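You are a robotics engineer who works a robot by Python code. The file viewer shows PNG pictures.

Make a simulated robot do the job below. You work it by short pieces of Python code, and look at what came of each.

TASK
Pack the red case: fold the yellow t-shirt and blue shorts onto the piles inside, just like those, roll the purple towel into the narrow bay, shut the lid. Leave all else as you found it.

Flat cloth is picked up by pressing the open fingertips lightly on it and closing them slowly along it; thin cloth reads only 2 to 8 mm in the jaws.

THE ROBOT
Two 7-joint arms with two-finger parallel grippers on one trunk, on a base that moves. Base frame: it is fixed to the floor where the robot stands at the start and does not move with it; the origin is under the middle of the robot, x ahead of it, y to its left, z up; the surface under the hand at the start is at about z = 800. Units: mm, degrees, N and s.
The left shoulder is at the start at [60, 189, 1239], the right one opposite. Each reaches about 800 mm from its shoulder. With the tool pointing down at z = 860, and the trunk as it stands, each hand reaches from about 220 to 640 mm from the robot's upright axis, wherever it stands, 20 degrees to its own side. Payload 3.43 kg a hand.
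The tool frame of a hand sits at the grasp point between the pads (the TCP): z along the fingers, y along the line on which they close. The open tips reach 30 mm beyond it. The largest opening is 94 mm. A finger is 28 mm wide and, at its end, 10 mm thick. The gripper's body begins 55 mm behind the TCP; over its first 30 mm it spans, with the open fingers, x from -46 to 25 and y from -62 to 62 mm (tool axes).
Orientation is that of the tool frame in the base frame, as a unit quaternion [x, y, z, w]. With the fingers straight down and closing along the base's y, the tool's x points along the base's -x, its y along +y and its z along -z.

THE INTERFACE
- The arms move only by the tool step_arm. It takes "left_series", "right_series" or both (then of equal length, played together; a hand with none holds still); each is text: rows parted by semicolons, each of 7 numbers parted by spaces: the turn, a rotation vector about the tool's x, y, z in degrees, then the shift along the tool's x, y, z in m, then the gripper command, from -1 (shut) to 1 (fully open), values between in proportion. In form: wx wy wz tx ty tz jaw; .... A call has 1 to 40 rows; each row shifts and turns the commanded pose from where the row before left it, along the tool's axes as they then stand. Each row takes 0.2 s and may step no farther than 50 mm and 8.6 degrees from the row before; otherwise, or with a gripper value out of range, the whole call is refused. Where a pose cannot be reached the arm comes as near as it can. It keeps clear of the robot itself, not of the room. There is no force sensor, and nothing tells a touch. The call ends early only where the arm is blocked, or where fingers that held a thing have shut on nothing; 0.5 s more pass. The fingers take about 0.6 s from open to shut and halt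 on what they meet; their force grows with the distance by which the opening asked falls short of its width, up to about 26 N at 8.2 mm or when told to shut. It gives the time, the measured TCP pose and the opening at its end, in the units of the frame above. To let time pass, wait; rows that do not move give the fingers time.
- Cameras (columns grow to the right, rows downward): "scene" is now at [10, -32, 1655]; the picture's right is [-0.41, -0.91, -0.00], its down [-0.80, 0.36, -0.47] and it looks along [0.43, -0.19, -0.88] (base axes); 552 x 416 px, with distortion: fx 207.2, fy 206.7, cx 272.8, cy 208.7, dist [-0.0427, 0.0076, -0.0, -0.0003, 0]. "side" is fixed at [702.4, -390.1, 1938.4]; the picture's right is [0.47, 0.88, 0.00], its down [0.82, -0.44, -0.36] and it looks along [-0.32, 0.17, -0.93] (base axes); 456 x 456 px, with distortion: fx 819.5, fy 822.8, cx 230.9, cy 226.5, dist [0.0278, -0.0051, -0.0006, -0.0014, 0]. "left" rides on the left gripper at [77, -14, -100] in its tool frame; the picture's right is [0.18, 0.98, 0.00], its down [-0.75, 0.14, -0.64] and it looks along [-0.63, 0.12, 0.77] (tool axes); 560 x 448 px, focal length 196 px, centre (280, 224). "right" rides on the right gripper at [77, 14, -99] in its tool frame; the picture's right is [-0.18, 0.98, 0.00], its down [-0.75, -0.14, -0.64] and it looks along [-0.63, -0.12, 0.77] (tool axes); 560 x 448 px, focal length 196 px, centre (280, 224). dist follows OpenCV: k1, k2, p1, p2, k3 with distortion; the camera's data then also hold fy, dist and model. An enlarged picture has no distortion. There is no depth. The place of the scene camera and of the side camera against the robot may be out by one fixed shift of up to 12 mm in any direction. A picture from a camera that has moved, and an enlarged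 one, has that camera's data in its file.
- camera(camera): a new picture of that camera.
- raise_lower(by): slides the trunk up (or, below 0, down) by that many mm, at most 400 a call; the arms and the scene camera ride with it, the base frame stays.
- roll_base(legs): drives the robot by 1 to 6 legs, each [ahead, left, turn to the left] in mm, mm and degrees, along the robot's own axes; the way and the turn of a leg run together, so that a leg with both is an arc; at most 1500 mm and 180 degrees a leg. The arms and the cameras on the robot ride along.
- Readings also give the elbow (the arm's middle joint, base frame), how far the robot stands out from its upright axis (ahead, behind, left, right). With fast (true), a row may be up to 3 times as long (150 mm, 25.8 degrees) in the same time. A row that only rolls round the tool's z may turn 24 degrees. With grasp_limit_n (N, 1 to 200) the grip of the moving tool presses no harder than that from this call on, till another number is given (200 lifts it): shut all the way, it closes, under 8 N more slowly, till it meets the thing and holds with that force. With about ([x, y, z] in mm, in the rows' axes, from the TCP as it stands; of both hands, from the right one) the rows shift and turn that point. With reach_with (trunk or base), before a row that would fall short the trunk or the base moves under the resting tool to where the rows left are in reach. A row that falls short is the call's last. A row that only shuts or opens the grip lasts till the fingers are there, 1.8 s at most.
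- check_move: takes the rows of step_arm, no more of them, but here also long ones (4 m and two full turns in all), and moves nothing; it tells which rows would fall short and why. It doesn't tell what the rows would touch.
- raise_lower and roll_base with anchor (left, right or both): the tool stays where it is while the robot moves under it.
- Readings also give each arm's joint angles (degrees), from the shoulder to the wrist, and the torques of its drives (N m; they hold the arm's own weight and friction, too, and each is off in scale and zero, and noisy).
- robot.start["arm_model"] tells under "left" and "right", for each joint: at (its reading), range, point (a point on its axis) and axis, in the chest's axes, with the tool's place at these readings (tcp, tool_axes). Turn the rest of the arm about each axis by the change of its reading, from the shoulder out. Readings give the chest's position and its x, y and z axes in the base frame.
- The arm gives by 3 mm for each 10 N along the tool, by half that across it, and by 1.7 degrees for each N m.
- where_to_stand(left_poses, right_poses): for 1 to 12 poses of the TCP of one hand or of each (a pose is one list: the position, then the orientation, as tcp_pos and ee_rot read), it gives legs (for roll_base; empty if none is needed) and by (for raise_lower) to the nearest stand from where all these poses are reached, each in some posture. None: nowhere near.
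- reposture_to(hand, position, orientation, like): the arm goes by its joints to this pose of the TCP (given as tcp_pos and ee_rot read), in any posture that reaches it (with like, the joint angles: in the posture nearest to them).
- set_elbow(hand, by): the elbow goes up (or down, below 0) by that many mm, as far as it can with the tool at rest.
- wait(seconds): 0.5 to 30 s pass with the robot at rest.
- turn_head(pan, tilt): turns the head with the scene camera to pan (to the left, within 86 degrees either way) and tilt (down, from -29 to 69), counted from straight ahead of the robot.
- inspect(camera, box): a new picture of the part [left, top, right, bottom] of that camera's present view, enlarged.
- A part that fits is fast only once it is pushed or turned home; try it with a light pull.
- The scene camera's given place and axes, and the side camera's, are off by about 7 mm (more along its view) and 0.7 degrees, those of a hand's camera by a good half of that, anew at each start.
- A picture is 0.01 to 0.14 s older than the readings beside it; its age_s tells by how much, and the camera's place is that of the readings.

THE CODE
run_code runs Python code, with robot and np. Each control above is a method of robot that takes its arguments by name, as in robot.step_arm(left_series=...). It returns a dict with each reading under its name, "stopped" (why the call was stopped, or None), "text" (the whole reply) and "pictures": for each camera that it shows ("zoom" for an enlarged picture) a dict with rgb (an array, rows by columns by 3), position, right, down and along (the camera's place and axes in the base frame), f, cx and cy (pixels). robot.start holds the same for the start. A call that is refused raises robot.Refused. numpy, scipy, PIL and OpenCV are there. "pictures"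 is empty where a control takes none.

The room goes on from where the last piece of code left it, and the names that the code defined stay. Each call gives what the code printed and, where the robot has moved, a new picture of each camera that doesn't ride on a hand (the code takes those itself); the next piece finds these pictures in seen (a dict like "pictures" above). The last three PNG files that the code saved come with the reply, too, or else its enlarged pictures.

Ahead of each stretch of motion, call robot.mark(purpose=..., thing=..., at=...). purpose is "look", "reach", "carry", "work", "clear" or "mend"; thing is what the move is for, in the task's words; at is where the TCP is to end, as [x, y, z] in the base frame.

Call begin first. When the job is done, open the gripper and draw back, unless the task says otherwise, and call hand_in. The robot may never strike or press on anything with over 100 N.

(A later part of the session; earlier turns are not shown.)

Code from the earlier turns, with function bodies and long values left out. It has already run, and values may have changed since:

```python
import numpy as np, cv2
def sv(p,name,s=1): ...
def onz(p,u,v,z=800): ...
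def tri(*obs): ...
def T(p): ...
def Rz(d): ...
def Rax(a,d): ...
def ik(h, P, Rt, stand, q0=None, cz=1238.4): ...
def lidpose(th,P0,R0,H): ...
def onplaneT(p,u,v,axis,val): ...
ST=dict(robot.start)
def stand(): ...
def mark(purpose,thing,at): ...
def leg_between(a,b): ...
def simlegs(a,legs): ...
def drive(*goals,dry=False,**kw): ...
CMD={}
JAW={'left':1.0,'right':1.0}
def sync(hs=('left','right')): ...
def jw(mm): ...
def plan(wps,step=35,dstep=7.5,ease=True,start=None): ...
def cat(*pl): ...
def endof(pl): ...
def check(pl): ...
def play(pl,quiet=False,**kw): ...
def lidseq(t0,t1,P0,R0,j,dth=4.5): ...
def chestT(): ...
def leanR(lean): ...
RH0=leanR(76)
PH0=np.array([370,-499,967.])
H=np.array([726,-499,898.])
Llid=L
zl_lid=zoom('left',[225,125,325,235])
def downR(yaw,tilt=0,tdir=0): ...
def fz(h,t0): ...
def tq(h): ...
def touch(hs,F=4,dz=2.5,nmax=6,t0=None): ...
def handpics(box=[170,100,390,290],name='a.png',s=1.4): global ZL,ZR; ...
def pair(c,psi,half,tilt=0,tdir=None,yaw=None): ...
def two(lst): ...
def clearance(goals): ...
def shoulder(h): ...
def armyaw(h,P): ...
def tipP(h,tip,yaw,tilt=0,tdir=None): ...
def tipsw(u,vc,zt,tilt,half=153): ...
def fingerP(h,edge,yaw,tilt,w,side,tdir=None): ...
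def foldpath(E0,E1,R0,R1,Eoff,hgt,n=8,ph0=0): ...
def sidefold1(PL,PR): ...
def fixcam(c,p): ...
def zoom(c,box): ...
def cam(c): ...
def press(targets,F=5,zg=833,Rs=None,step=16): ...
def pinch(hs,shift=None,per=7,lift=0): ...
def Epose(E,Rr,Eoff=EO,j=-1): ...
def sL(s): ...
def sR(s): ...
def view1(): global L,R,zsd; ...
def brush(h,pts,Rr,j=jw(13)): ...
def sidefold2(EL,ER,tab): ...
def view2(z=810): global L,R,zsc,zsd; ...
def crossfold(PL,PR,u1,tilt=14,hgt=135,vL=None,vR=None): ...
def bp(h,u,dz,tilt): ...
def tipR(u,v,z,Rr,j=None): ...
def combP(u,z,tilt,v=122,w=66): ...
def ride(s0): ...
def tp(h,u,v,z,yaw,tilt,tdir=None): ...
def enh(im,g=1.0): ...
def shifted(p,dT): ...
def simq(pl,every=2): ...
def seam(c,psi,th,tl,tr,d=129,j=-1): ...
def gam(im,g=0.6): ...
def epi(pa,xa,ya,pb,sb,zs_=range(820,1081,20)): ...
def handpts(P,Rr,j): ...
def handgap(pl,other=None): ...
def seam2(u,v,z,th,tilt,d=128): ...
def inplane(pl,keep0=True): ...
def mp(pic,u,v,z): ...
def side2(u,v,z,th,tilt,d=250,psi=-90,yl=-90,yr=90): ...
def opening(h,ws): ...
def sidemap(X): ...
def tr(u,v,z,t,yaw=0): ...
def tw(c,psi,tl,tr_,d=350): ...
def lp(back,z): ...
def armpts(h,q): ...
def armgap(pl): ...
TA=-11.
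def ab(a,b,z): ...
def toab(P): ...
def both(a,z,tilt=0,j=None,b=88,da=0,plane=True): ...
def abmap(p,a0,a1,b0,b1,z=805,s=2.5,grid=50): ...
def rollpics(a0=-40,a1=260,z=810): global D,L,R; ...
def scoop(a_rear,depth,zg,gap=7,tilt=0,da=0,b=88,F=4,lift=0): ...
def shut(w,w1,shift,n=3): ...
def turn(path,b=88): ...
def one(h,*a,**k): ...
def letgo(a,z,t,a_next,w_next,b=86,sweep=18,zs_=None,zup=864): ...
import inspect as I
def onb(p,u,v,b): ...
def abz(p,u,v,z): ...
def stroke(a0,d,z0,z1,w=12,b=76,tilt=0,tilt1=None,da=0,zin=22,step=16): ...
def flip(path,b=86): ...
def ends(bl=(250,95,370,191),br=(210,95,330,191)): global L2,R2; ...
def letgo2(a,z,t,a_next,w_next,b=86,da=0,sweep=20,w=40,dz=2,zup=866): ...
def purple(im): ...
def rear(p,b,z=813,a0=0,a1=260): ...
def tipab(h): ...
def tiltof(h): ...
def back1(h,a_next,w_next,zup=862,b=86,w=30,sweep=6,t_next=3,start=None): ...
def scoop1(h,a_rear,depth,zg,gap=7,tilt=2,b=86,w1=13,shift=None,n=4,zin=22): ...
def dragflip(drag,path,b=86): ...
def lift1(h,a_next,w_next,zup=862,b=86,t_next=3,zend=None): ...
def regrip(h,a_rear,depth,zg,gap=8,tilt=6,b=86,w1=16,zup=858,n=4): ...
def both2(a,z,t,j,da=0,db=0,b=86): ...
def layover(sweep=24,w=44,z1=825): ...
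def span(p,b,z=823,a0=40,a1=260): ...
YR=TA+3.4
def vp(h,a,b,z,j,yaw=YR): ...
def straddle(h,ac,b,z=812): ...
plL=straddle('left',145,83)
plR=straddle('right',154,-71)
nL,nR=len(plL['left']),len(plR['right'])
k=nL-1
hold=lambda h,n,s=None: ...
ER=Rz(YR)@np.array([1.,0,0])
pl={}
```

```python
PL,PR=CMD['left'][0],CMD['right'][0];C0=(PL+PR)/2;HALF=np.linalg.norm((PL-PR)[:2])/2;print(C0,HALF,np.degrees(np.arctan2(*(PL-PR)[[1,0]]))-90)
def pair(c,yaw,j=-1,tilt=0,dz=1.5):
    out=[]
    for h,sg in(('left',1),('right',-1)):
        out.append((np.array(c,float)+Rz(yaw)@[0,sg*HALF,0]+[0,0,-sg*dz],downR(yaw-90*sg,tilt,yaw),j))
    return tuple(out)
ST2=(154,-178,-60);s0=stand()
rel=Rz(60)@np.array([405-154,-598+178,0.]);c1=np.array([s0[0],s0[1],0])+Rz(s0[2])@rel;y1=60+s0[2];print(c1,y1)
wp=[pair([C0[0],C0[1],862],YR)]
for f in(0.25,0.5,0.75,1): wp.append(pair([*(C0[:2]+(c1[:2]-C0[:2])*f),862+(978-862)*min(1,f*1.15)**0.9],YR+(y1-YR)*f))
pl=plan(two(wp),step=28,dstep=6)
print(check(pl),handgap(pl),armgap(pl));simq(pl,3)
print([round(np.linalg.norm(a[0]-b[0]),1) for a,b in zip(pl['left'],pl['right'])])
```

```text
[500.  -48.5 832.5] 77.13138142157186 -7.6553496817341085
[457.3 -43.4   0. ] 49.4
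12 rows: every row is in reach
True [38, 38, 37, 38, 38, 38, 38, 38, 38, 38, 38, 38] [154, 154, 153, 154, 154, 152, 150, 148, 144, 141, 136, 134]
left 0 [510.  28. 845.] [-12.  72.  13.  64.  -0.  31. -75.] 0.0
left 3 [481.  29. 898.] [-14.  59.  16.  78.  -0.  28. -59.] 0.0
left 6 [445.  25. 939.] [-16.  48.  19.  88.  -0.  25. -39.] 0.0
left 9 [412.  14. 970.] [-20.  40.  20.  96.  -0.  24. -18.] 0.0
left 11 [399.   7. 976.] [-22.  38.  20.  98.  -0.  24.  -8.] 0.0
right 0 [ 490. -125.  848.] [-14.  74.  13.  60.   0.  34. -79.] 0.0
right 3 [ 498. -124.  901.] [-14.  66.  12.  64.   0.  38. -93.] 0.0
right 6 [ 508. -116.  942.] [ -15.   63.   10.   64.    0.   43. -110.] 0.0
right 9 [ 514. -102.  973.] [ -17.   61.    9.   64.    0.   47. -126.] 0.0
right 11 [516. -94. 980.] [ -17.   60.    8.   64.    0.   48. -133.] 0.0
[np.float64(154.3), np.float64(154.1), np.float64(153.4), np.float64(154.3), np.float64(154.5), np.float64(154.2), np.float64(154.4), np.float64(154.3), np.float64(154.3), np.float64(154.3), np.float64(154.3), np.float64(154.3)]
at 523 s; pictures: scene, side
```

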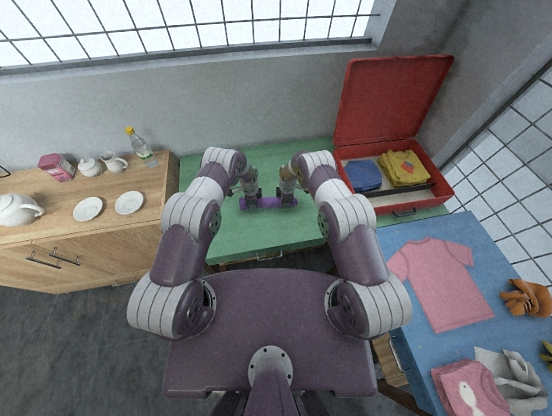

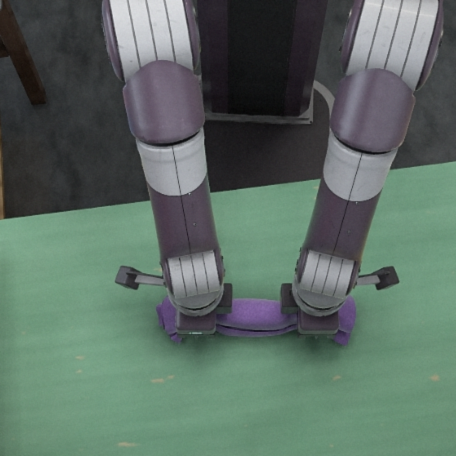

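```python
def pair(c,yaw,j=-1,lean=0,dz=1.5):
    out=[]
    for h,sg in(('left',1),('right',-1)):
        Rr=downR(yaw-90*sg)
        if h=='left' and lean: Rr=Rax(Rz(yaw)@[-1,0,0],lean)@Rr
        out.append((np.array(c,float)+Rz(yaw)@[0,sg*HALF,0]+[0,0,-sg*dz],Rr,j))
    return tuple(out)
print(pair([0,0,0],0,lean=6)[0][1][:,2])
rel=Rz(60)@np.array([405-154,-595+178,0.]);c1=np.array([s0[0],s0[1],0])+Rz(s0[2])@rel
for lean in(0,4,6):
    wp=[pair([C0[0],C0[1],862],YR)]
    for f in(0.25,0.5,0.75,1): wp.append(pair([*(C0[:2]+(c1[:2]-C0[:2])*f),862+(978-862)*min(1,f*1.15)**0.9],YR+(y1-YR)*f,lean=lean*f))
    pl=plan(two(wp),step=28,dstep=6)
    p2=plan(two([pair([c1[0]-12,c1[1]-14,852],y1,lean=lean)]),step=28,start=endof(pl))
    print(lean,handgap(pl)[-1],armgap(cat(pl,p2)))
```

```text
[ 0.  -0.1 -1. ]
0 38 [154, 154, 153, 154, 154, 152, 151, 148, 144, 141, 136, 135, 135, 135, 134, 133, 131, 131]
4 45 [154, 154, 153, 154, 154, 154, 154, 154, 154, 152, 147, 146, 146, 145, 144, 141, 139, 138]
6 49 [154, 154, 153, 154, 154, 154, 154, 154, 154, 154, 153, 151, 151, 150, 148, 145, 143, 142]
at 523 s; pictures: none, as the robot has not moved
```

```python
wp=[pair([C0[0],C0[1],862],YR)]
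for f in(0.25,0.5,0.75,1): wp.append(pair([*(C0[:2]+(c1[:2]-C0[:2])*f),862+(978-862)*min(1,f*1.15)**0.9],YR+(y1-YR)*f,lean=7*f))
pl=plan(two(wp),step=28,dstep=6)
assert check(pl)
mark('carry','purple towel',[400,-518,853])
play(pl)
L=cam('left');R=cam('right');sv(np.hstack([gam(L['rgb']),gam(R['rgb'])]),'a.png',1.4)
S=zoom('scene',[190,130,350,250]);sv(gam(S['rgb']),'b.png',1.6)
```

```text
12 rows: every row is in reach
left at [396.    7.7 976.7] err [-0.4 -1.   0.2] ang 0.3 w 19.5 q [-21.3, 33.9, 22.6, 105.0, 4.8, 11.6, -13.6] t 526.4
right at [513.  -91.8 980.4] err [-0.5 -0.1  0.9] ang 0.5 w 20.1 q [-17.9, 57.9, 9.9, 65.8, 0.2, 46.2, -131.8] t 526.4
at 526 s; pictures: scene, side, a.png, b.png
```

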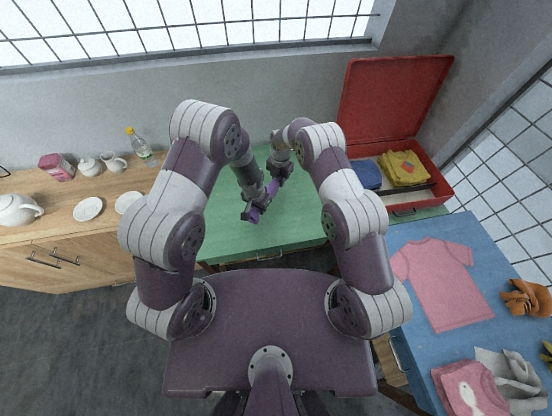

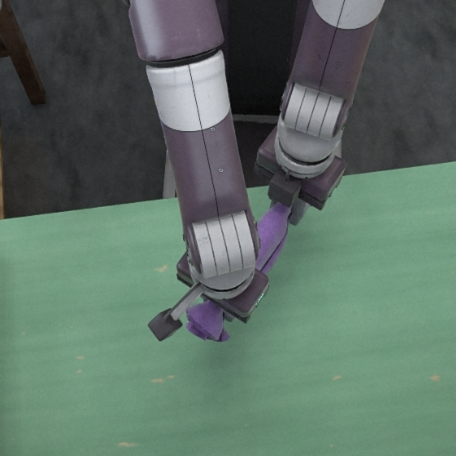

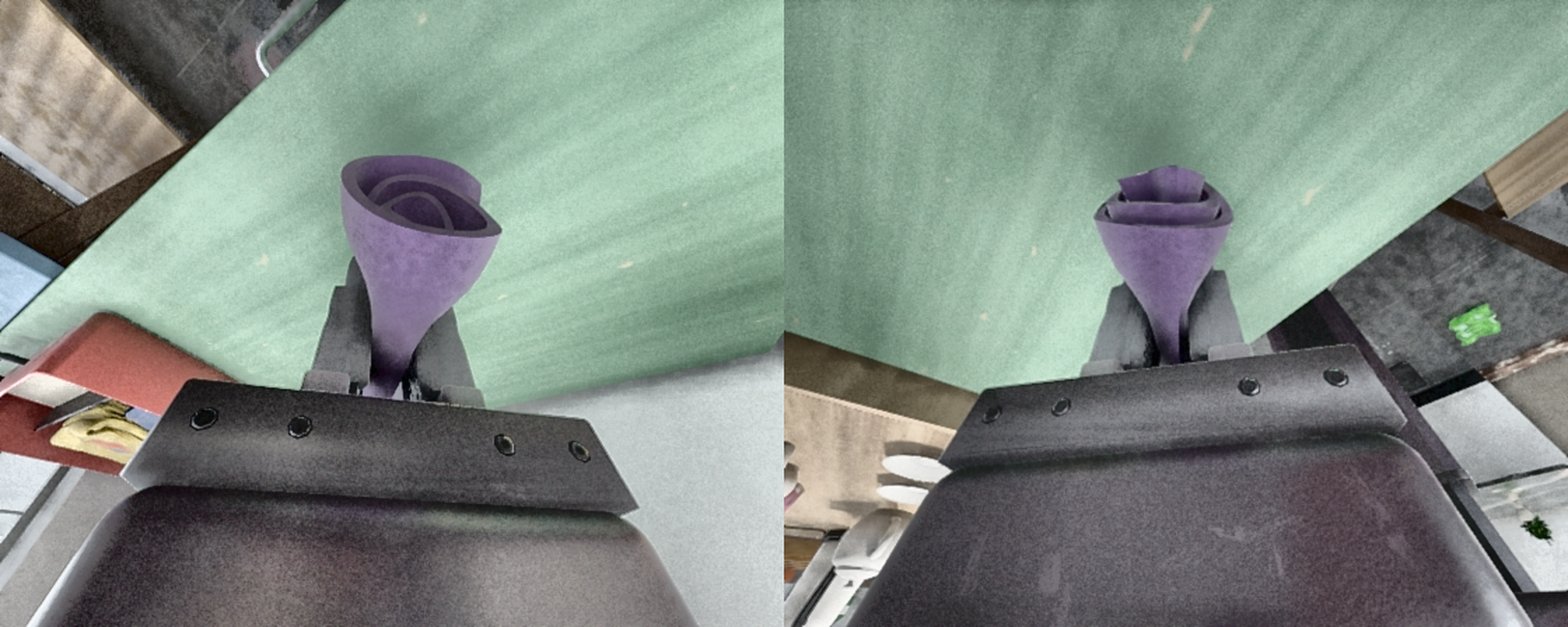

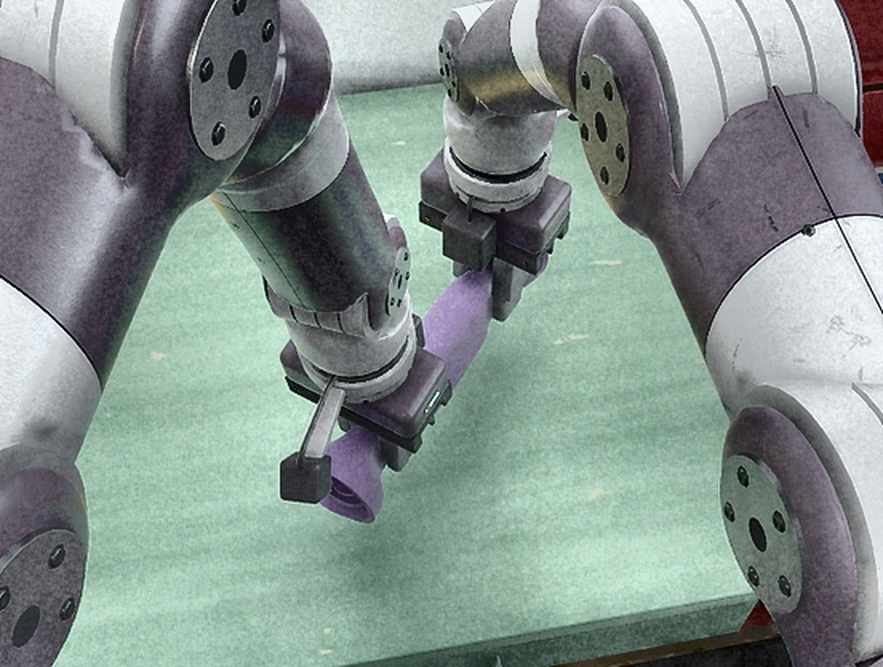

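```python
mark('carry','purple towel',[405,-518,977])
r=drive((153,-178,-60));print(r['text'][:300]);sync()
L=cam('left');R=cam('right');sv(np.hstack([gam(L['rgb']),gam(R['rgb'])]),'a.png',1.4)
S=zoom('scene',[160,80,400,260]);sv(gam(S['rgb']),'b.png',1.8)
```

```text
('umax 411 vmin -447 vmax 272', array([ 153., -178.]), -59.99999999999998)
t 529.4 stand [ 158.  -176.8  -59.7] chest z 1236.0
left [ 407.2 -515.2  976.3] z [0.0, -0.12, -0.99] y [1.0, 0.02, 0.0] w 19.5 q [-21.3, 34.0, 22.5, 105.0, 4.5, 11.6, -12.5]
right [ 409.5 -669.4  979.5] z [0.0, 0.0, -1.0] y [-1.0, -0.02, -0.0] w 20.1 q [-17.9, 58.2, 9.7, 65.4, 0.1, 46.6, -132.6]
t: 529.4
left_tcp_pos: [206.4, -623.4, 976.3]
left_ee_rot: [0.813, 0.579, -0.049, 0.035]
left_gripper_width: 19.5
left_joint angles: [-21.3, 34.0, 22.5, 105.0, 4.5, 11.6, -12.5]
left_joint torques: [-0.5, -12.16, -7.91, -1.79, -0.3, -0.04, -0.36]
left_elbow: [236.1, -480.1, 1427.0]
right_tcp_pos: [1
at 529 s; pictures: scene, side, a.png, b.png
```

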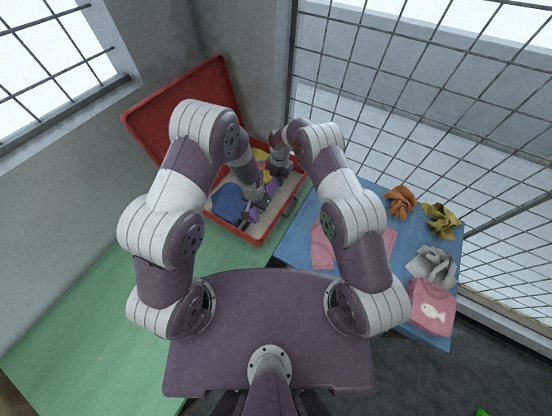

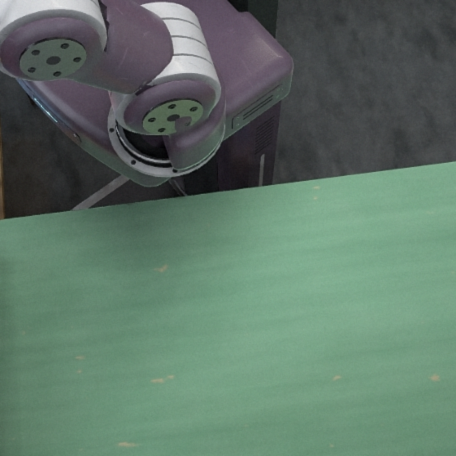

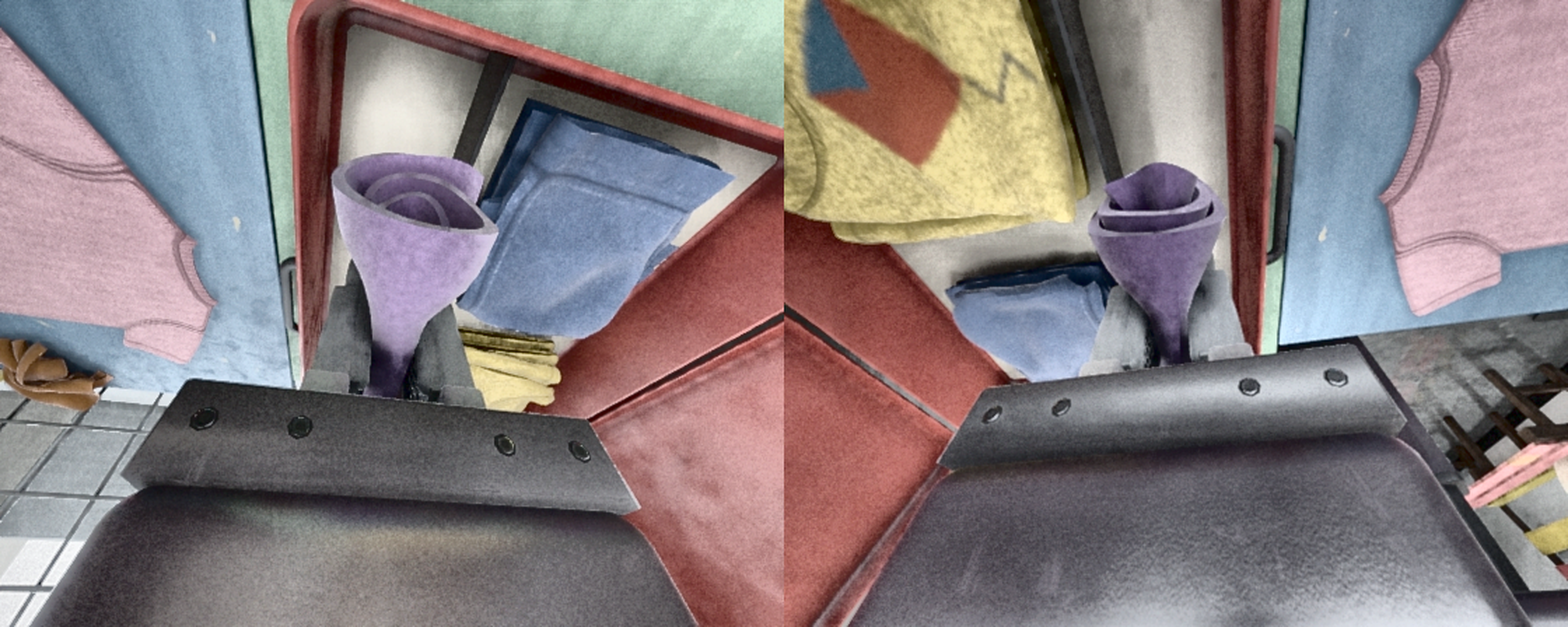

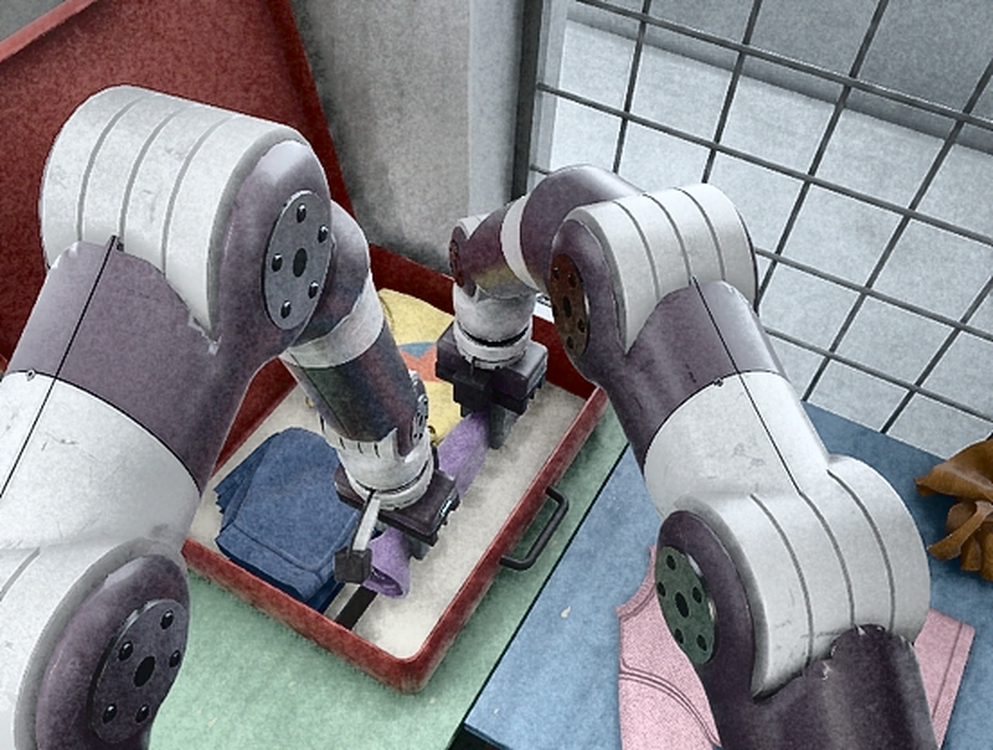

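```python
Lb=zoom('left',[170,0,400,184]);Rb=zoom('right',[165,0,395,184]);sv(np.hstack([gam(Lb['rgb']),gam(Rb['rgb'])]),'a.png',1.4)
Lfull=L;Rfull=R
```

```text
at 529 s; pictures: a.png
```

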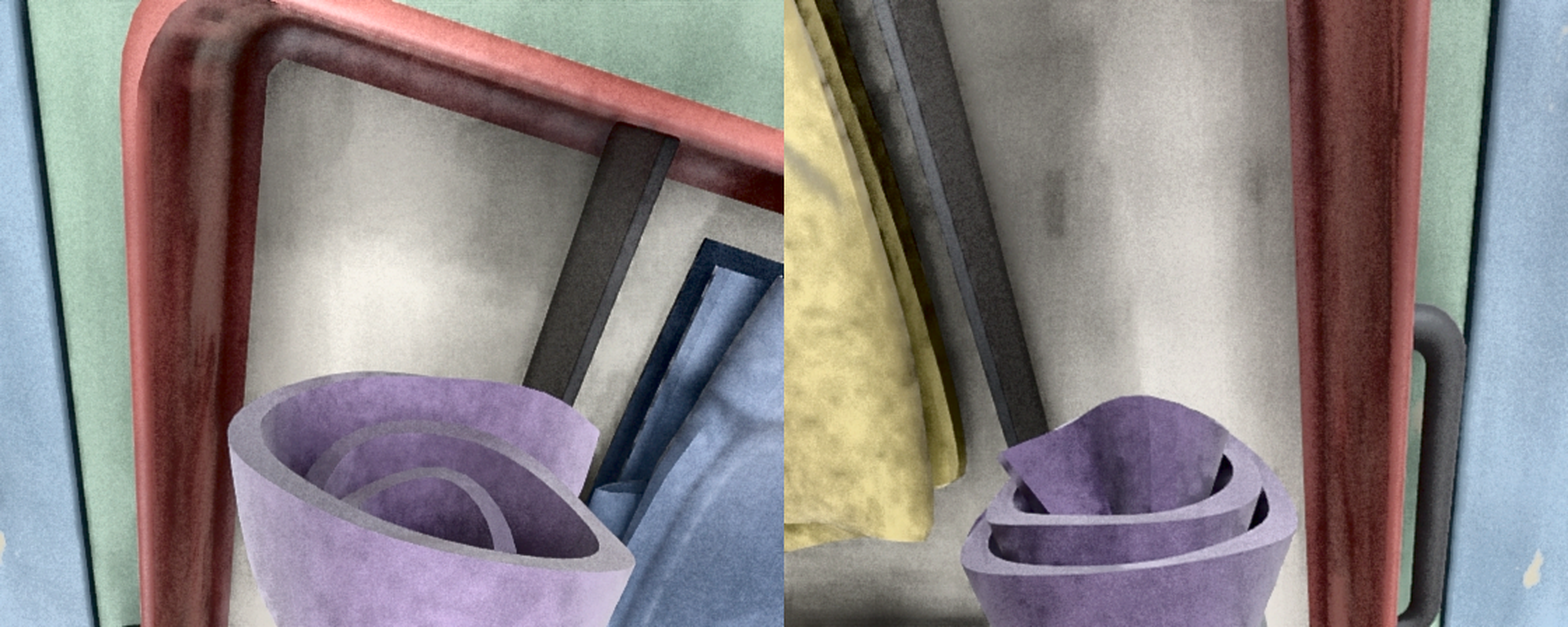

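```python
s=1.4
def tz(p,x,y,z,off=0): return T(onz(p,(x-off)/s,y/s,z)).round(1)
print('cams',T(Lb['position']),T(Rb['position']))
print('L rim inner',tz(Lb,140,130,897),tz(Lb,145,400,897),tz(Lb,147,600,897),'outer',tz(Lb,122,130,897),tz(Lb,140,600,897))
print('L floor front',tz(Lb,267,90,807),tz(Lb,246,380,807),'floor left',tz(Lb,300,63,807),tz(Lb,598,157,807),'rim left inner',tz(Lb,400,45,897),tz(Lb,700,145,897))
print('L div base',tz(Lb,598,157,807),tz(Lb,525,380,807),'top',tz(Lb,667,138,862),tz(Lb,562,395,862),tz(Lb,679,141,862))
print('R rim inner',tz(Rb,1415,20,897,784),tz(Rb,1400,300,897,784),tz(Rb,1386,600,897,784),'outer',tz(Rb,1431,20,897,784),tz(Rb,1397,600,897,784))
print('R floor front',tz(Rb,1287,20,807,784),tz(Rb,1310,600,807,784))
print('R div base',tz(Rb,940,10,807,784),tz(Rb,1045,420,807,784),'top',tz(Rb,888,10,862,784),tz(Rb,1015,435,862,784))
print('roll ends',tz(Lb,228,430,990),tz(Lb,634,565,990),tz(Rb,1297,515,990,784),tz(Rb,962,560,990,784),tz(Rb,1140,396,950,784),tz(Lb,380,372,950))
```

```text
cams [ 390.8 -421.  1064.1] [ 394.8 -747.3 1079.5]
L rim inner [ 347.4 -439.6  897. ] [ 346.2 -486.5  897. ] [ 344.2 -542.   897. ] outer [ 344.1 -440.3  897. ] [ 342.2 -542.5  897. ]
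L floor front [ 358.3 -434.5  807. ] [ 357.2 -507.7  807. ] floor left [ 366.5 -427.6  807. ] [ 451.9 -429.   807. ] rim left inner [ 391.5 -419.8  897. ] [ 448.  -420.9  897. ]
L div base [ 451.9 -429.   807. ] [ 452.4 -487.6  807. ] top [ 452.3 -421.3  862. ] [ 450.6 -474.8  862. ] [ 455.1 -421.2  862. ]
R rim inner [ 347.4 -765.   897. ] [ 348.2 -721.9  897. ] [ 348.9 -647.7  897. ] outer [ 344.5 -764.5  897. ] [ 345.7 -647.2  897. ]
R floor front [ 358.8 -779.6  807. ] [ 359.4 -604.2  807. ]
R div base [ 452.2 -797.4  807. ] [ 453.8 -693.8  807. ] top [ 451.8 -789.1  862. ] [ 452.  -702.1  862. ]
roll ends [ 379.6 -451.2  990. ] [ 428.9 -456.8  990. ] [ 384.4 -712.9  990. ] [ 430.8 -714.5  990. ] [ 405.5 -722.8  950. ] [ 396.1 -454.1  950. ]
at 529 s; pictures: none, as the robot has not moved
```

```python
wp=[pair([400,-600,940],0,lean=7),pair([397,-602,885],0,lean=7),pair([388,-602,852.5],0,lean=7)]
pl=plan(two(wp),step=24)
print(check(pl),handgap(pl),armgap(pl))
mark('carry','purple towel',[388,-525,851])
play(pl)
def baypics(bl=(150,20,420,236),br=(145,20,415,236)):
    global L,R
    L=zoom('left',bl);R=zoom('right',br);sv(np.hstack([gam(L['rgb']),gam(R['rgb'])]),'a.png',1.4)
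baypics()
```

```text
7 rows: every row is in reach
True [51, 51, 51, 51, 51, 51, 51] [153, 153, 151, 149, 147, 145, 145]
left at [ 388.2 -523.7  851.2] err [0.2 1.2 0.2] ang 0.6 w 19.5 q [-24.4, 52.6, 30.7, 87.4, 13.0, 2.5, -18.3] t 531.3
right at [ 387.2 -678.4  854.6] err [-0.8  0.7  0.6] ang 0.4 w 20.1 q [-15.5, 74.1, 12.2, 56.3, 0.0, 37.0, -134.4] t 531.3
at 531 s; pictures: scene, side, a.png
```

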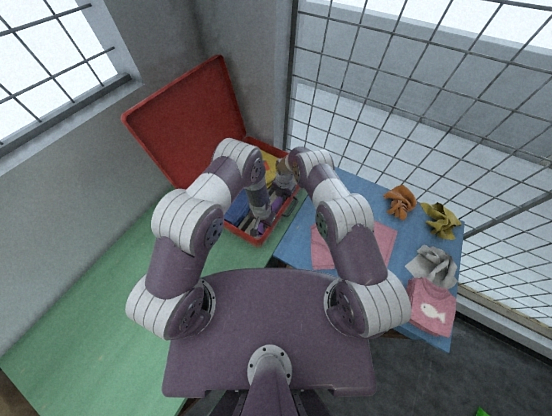

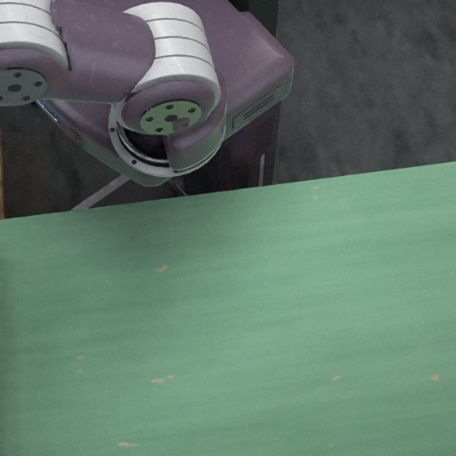

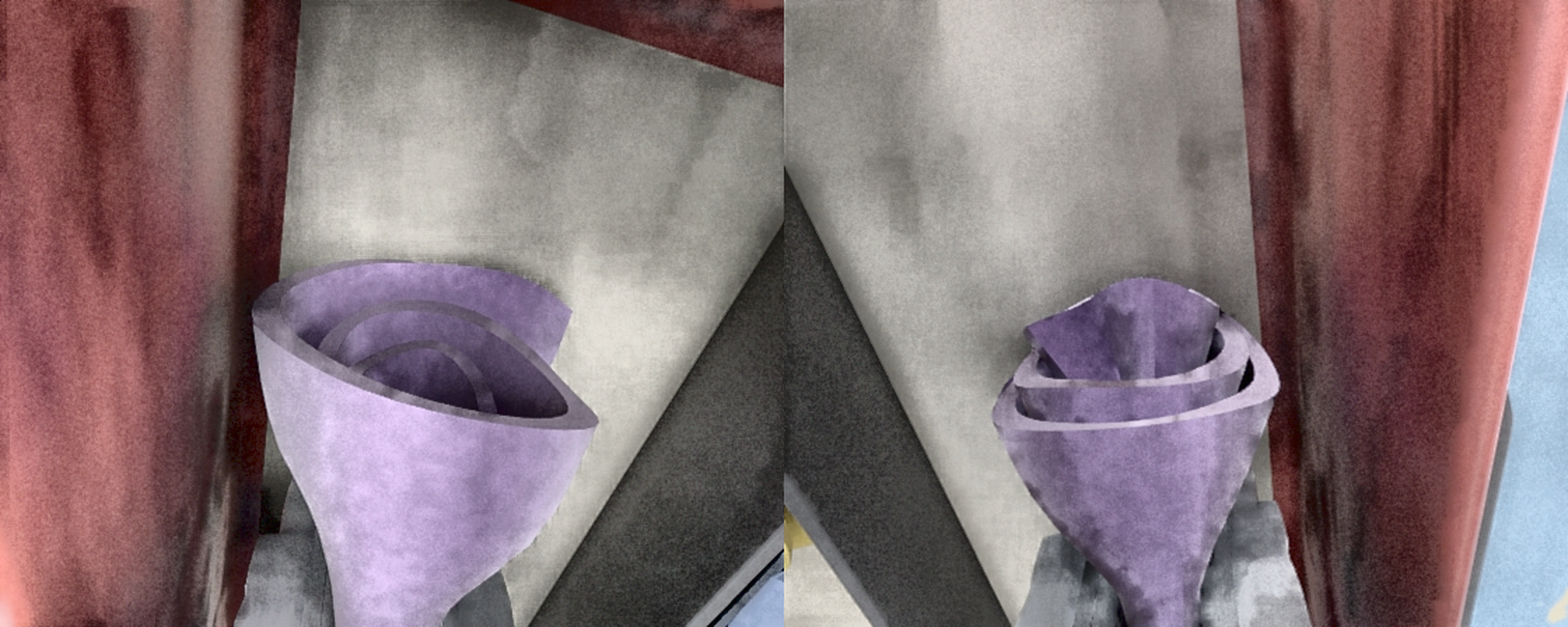

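```python
pl=two([pair([c,-602,852.5],0,jw(w),lean=7) for w,c in[(28,389.5),(38,392),(48,395),(57,398),(65,401.5)]])
print(check(pl));simq(pl,4)
mark('clear','purple towel',[401,-525,851])
play(pl)
baypics()
```

```text
5 rows: every row is in reach
True
left 0 [ 390. -525.  851.] [-24.  54.  30.  86.  12.   3. -18.] 0.0
left 4 [ 402. -525.  851.] [-23.  53.  31.  85.  14.   4. -21.] 0.0
right 0 [ 390. -679.  854.] [ -15.   76.   11.   54.    0.   39. -135.] 0.0
right 4 [ 402. -679.  854.] [ -16.   78.   10.   51.    0.   41. -134.] 0.0
left at [ 401.  -524.8  851. ] err [-0.5  0.1  0. ] ang 0.1 w 64.7 q [-22.4, 51.3, 33.6, 84.6, 14.4, 3.6, -22.3] t 532.5
right at [ 401.  -678.7  854.6] err [-0.5  0.5  0.6] ang 0.2 w 65.0 q [-16.5, 77.1, 10.1, 52.5, 0.0, 40.3, -133.0] t 532.5
at 533 s; pictures: scene, side, a.png
```

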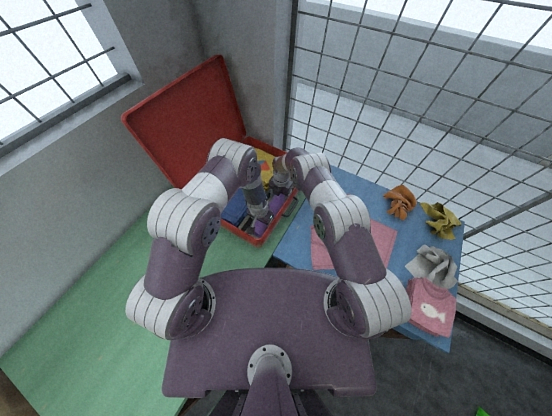

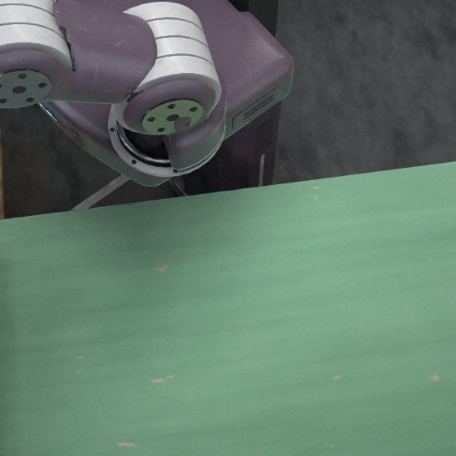

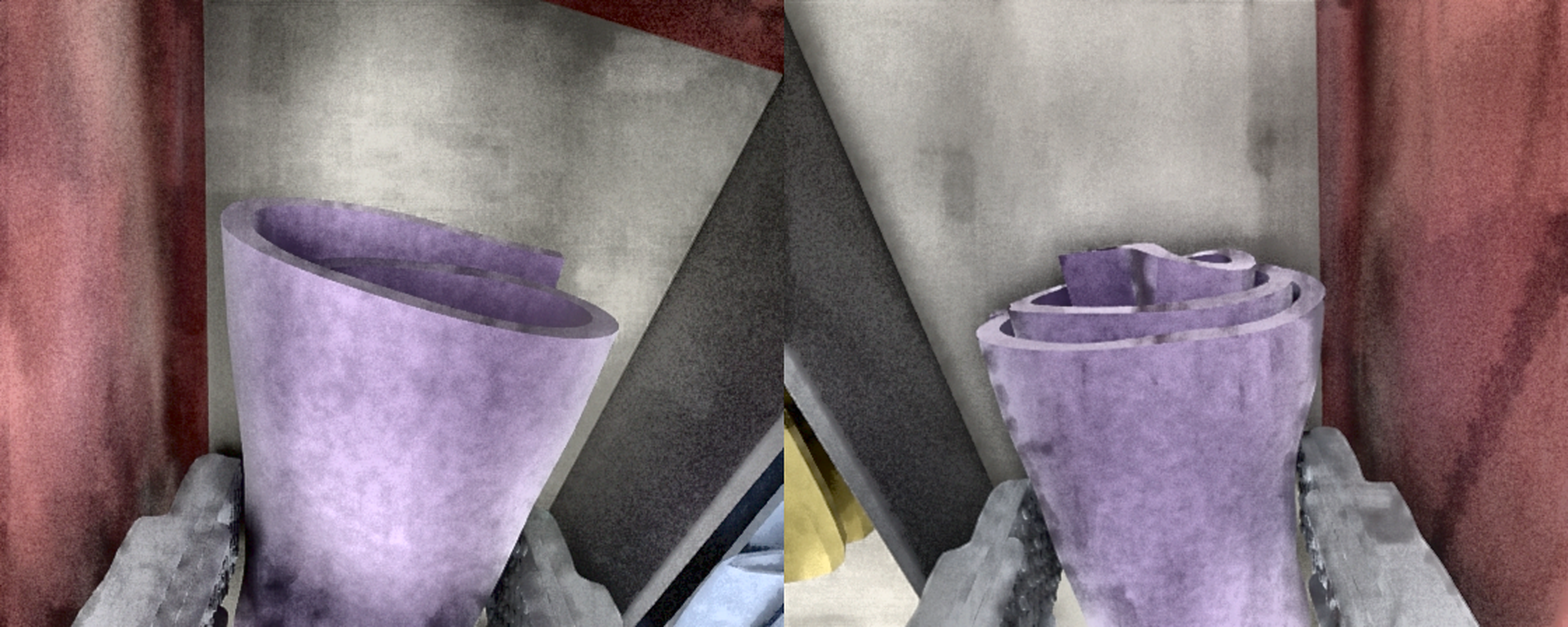

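```python
wp=[pair([401.5,-602,880],0,jw(67),lean=7),pair([402,-602,960],0,jw(67),lean=7)]
p0=plan(two(wp[:1]),step=12);pl=cat(p0,plan(two(wp[1:]),step=30,start=endof(p0)))
print(check(pl));simq(pl,3)
mark('clear','purple towel',[402,-525,959])
play(pl)
baypics((170,0,400,184),(165,0,395,184))
S=zoom('scene',[200,130,340,260]);sv(gam(S['rgb']),'b.png',1.8)
```

```text
8 rows: every row is in reach
True
left 0 [ 402. -525.  856.] [-23.  52.  32.  85.  13.   4. -20.] 0.0
left 3 [ 402. -525.  878.] [-23.  48.  30.  89.  10.   5. -18.] 0.0
left 6 [ 402. -525.  950.] [-22.  38.  27.  97.   5.  11. -12.] 0.0
left 7 [ 402. -525.  958.] [-22.  36.  27.  98.   4.  12. -12.] 0.0
right 0 [ 402. -679.  859.] [ -16.   77.   10.   52.    0.   41. -134.] 0.0
right 3 [ 402. -679.  882.] [ -16.   73.   10.   55.    0.   42. -134.] 0.0
right 6 [ 402. -679.  953.] [ -16.   63.   10.   62.    0.   45. -134.] 0.0
right 7 [ 402. -679.  962.] [ -16.   62.   10.   63.    0.   46. -134.] 0.0
left at [ 402.1 -524.4  959.2] err [0.1 0.5 0.7] ang 0.2 w 67.7 q [-22.3, 35.7, 26.3, 99.5, 4.1, 11.6, -11.9] t 534.5
right at [ 402.  -678.7  962.3] err [-0.   0.4  0.8] ang 0.1 w 65.0 q [-16.6, 60.2, 10.8, 63.4, 0.1, 45.4, -133.0] t 534.5
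at 535 s; pictures: scene, side, a.png, b.png
```

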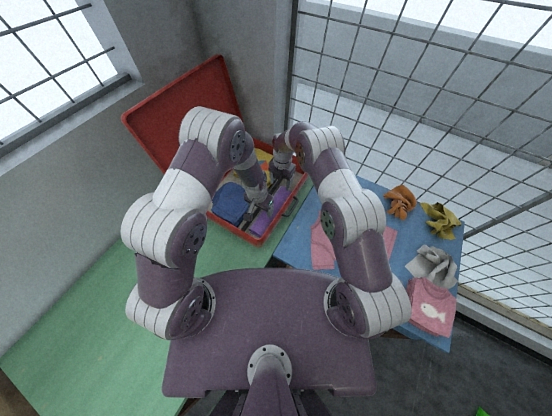

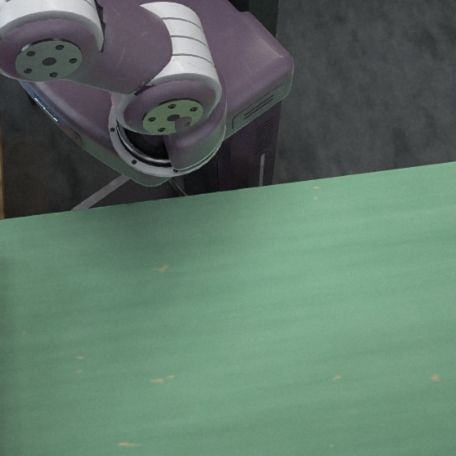

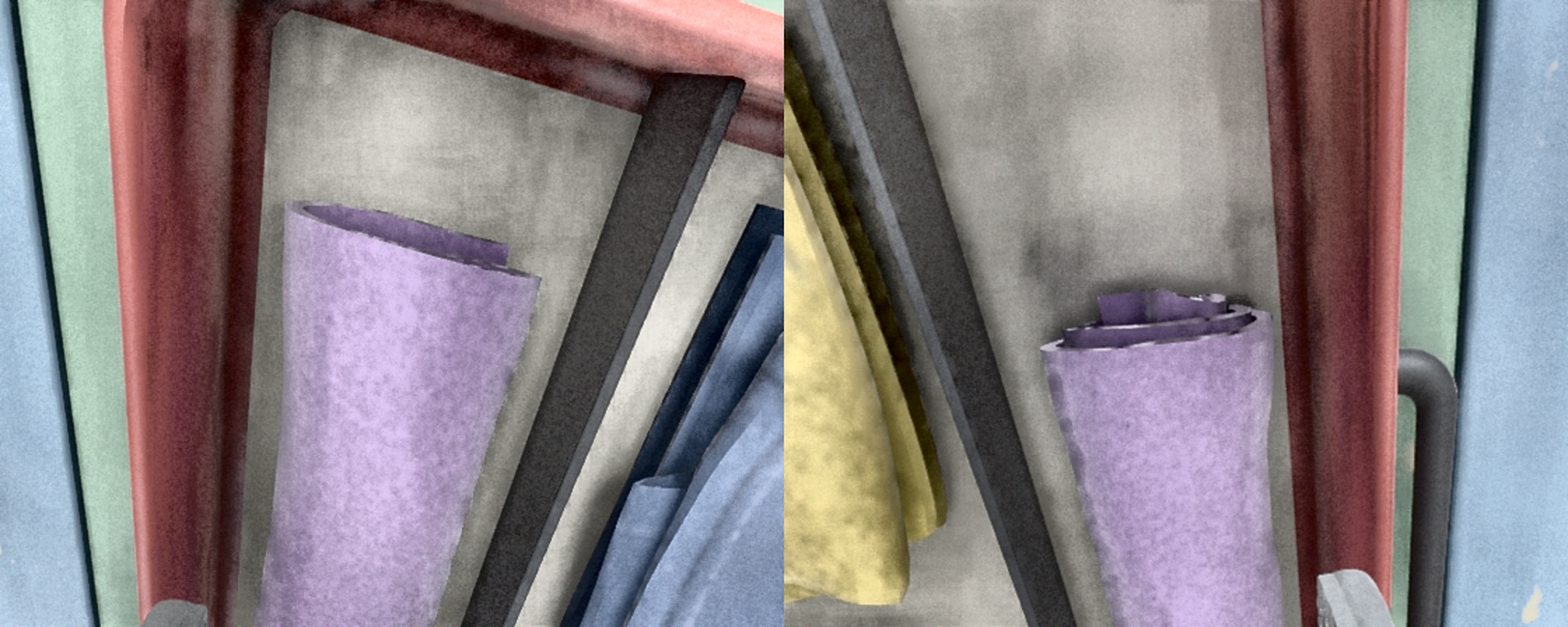

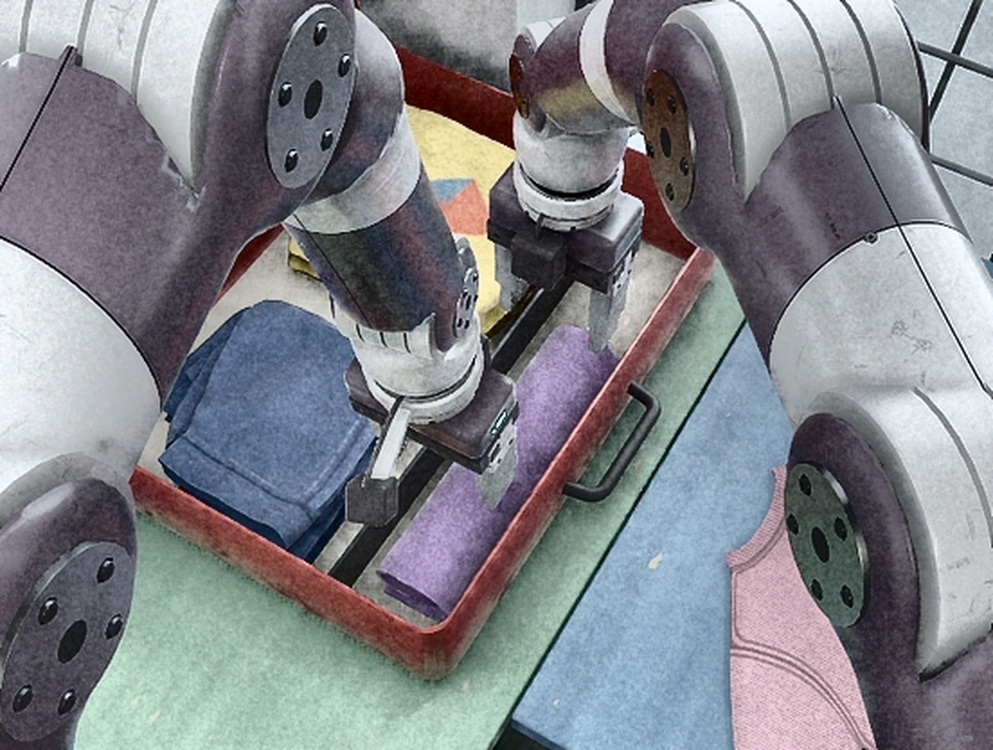

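```python
S2=shifted(zoom('scene',[236,205,276,245]),[0,0,0]);sv(gam(S2['rgb']),'b.png',1.8)
s=1.4
print('L ends',[tz(L,285,210,z) for z in(822,830)],[tz(L,540,280,z) for z in(822,830)],'tail',tz(L,508,245,811))
print('R ends',[tz(R,1271,315,z,784) for z in(822,830)],[tz(R,1040,347,z,784) for z in(822,830)])
Lf=cam('left');Rf=cam('right');sv(np.hstack([gam(Lf['rgb']),gam(Rf['rgb'])]),'a.png',1.4)
print(S2['rgb'].shape)
```

```text
L ends [array([ 364.8, -462.8,  822. ]), array([ 365.6, -461.6,  830. ])] [array([ 435.6, -464.4,  822. ]), array([ 433.9, -463.2,  830. ])] tail [ 426.2 -460.1  811. ]
R ends [array([ 363.4, -725.4,  822. ]), array([ 364.2, -726.4,  830. ])] [array([ 434.2, -730.1,  822. ]), array([ 432.6, -731. ,  830. ])]
(417, 552, 3)
at 535 s; pictures: b.png, a.png
```

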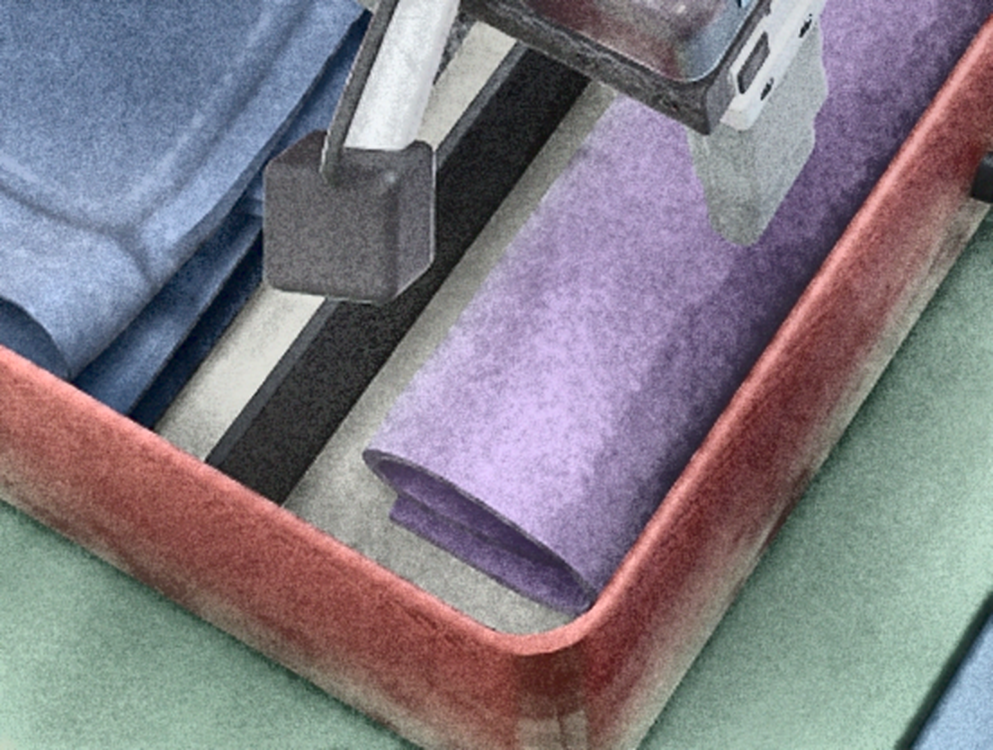

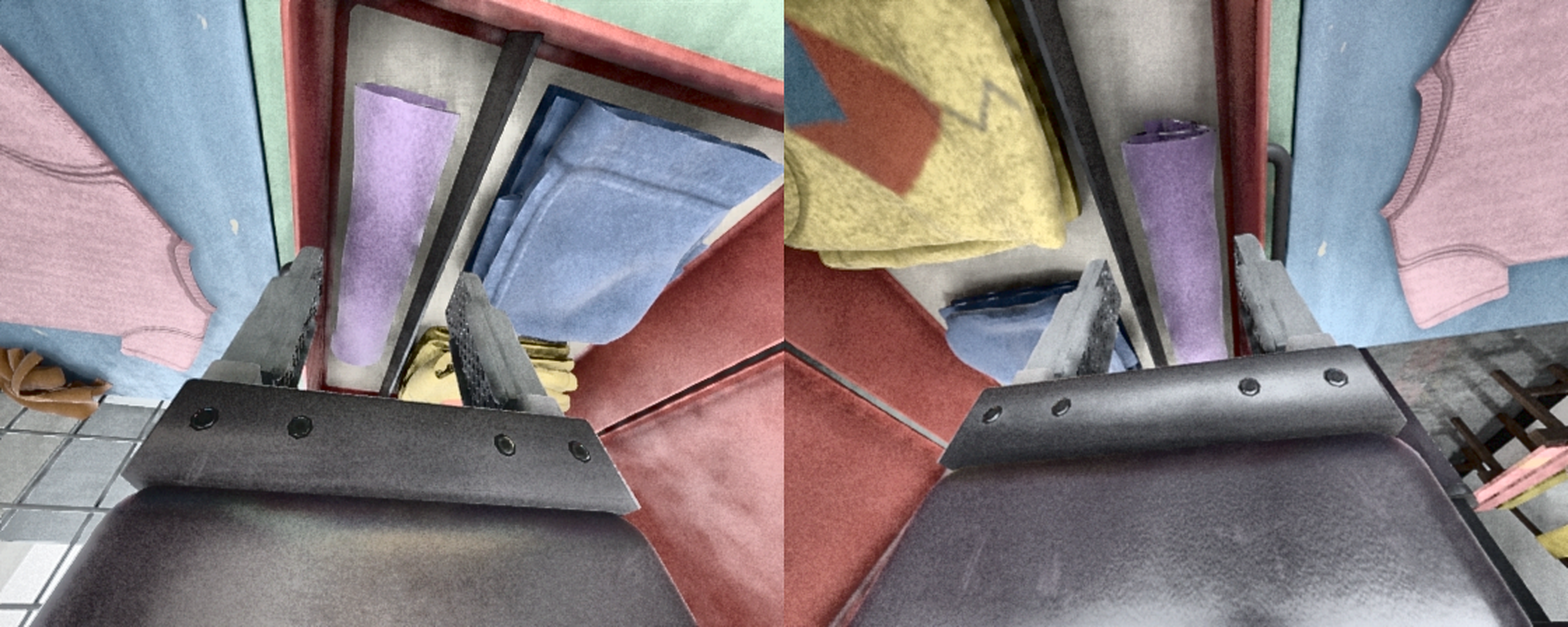

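```python
s=1.8
def pv(p,x,y,v): return onplaneT(p,x/s,y/s,1,v).round(1)
X,e=tri((S2,390/s,518/s),(L,508/1.4,245/1.4));print('tail corner',T(X),e)
X,e=tri((S2,364/s,456/s),(L,540/1.4,280/1.4));print('front',T(X),e)
v0=onplaneT(S2,390/s,518/s,2,809)[1];print(v0)
for nm,x,y in[('tail',390,518),('bottom',500,578),('front',364,456),('top1',430,465),('top2',480,495),('top3',540,540),('rear',585,600)]: print(nm,pv(S2,x,y,v0-1))
# far end seen from the left camera
Lz=zoom('left',[225,230,290,282]);sv(gam(Lz['rgb']),'a.png',1.5)
```

```text
tail corner [ 425.9 -455.   831.6] [4.0, 4.0]
front [ 432.  -457.3  853.9] [3.9, 3.9]
-459.5454912920533
tail [ 437.2 -460.5  805.8]
bottom [ 406.1 -460.5  806.9]
front [ 440.9 -460.5  837.4]
top1 [ 420.9 -460.5  854.9]
top2 [ 407.6 -460.5  853.5]
top3 [ 392.2 -460.5  846.2]
rear [ 381.6 -460.5  823.8]
at 535 s; pictures: a.png
```

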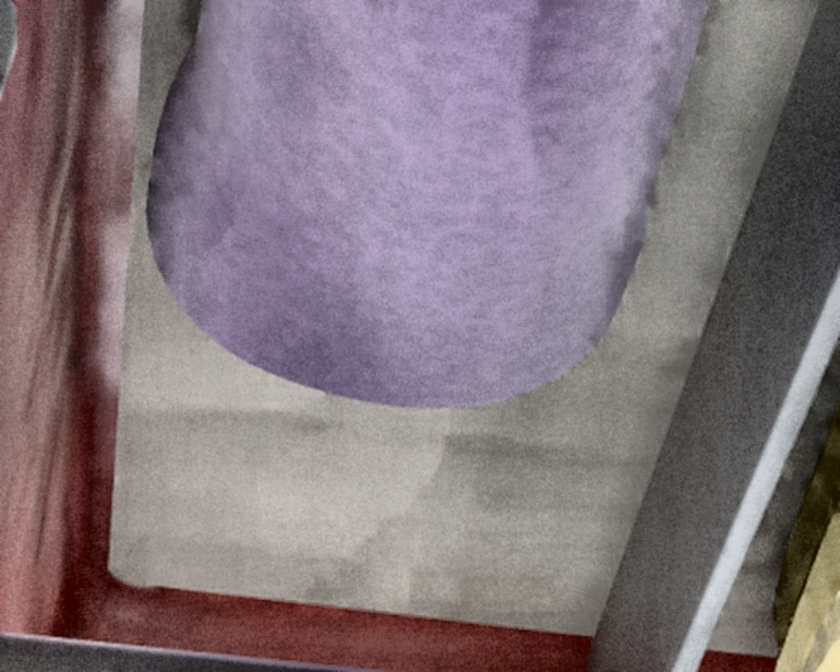

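```python
sv(np.hstack([gam(Llid['rgb']),gam(zl_lid['rgb'])]),'a.png',1.4)
print(T(Llid['position']),T(zl_lid['position']),PH0,H,RH0)
S3=zoom('scene',[110,40,330,260]);sv(gam(S3['rgb']),'b.png',2);print(S3['rgb'].shape)
```

```text
[ 766.4 -249.2 1255.8] [ 766.4 -249.2 1255.8] [ 370. -499.  967.] [ 726. -499.  898.] [[ 0.   1.   0. ]
 [ 0.2  0.  -1. ]
 [-1.   0.  -0.2]]
(417, 552, 3)
at 535 s; pictures: a.png, b.png
```

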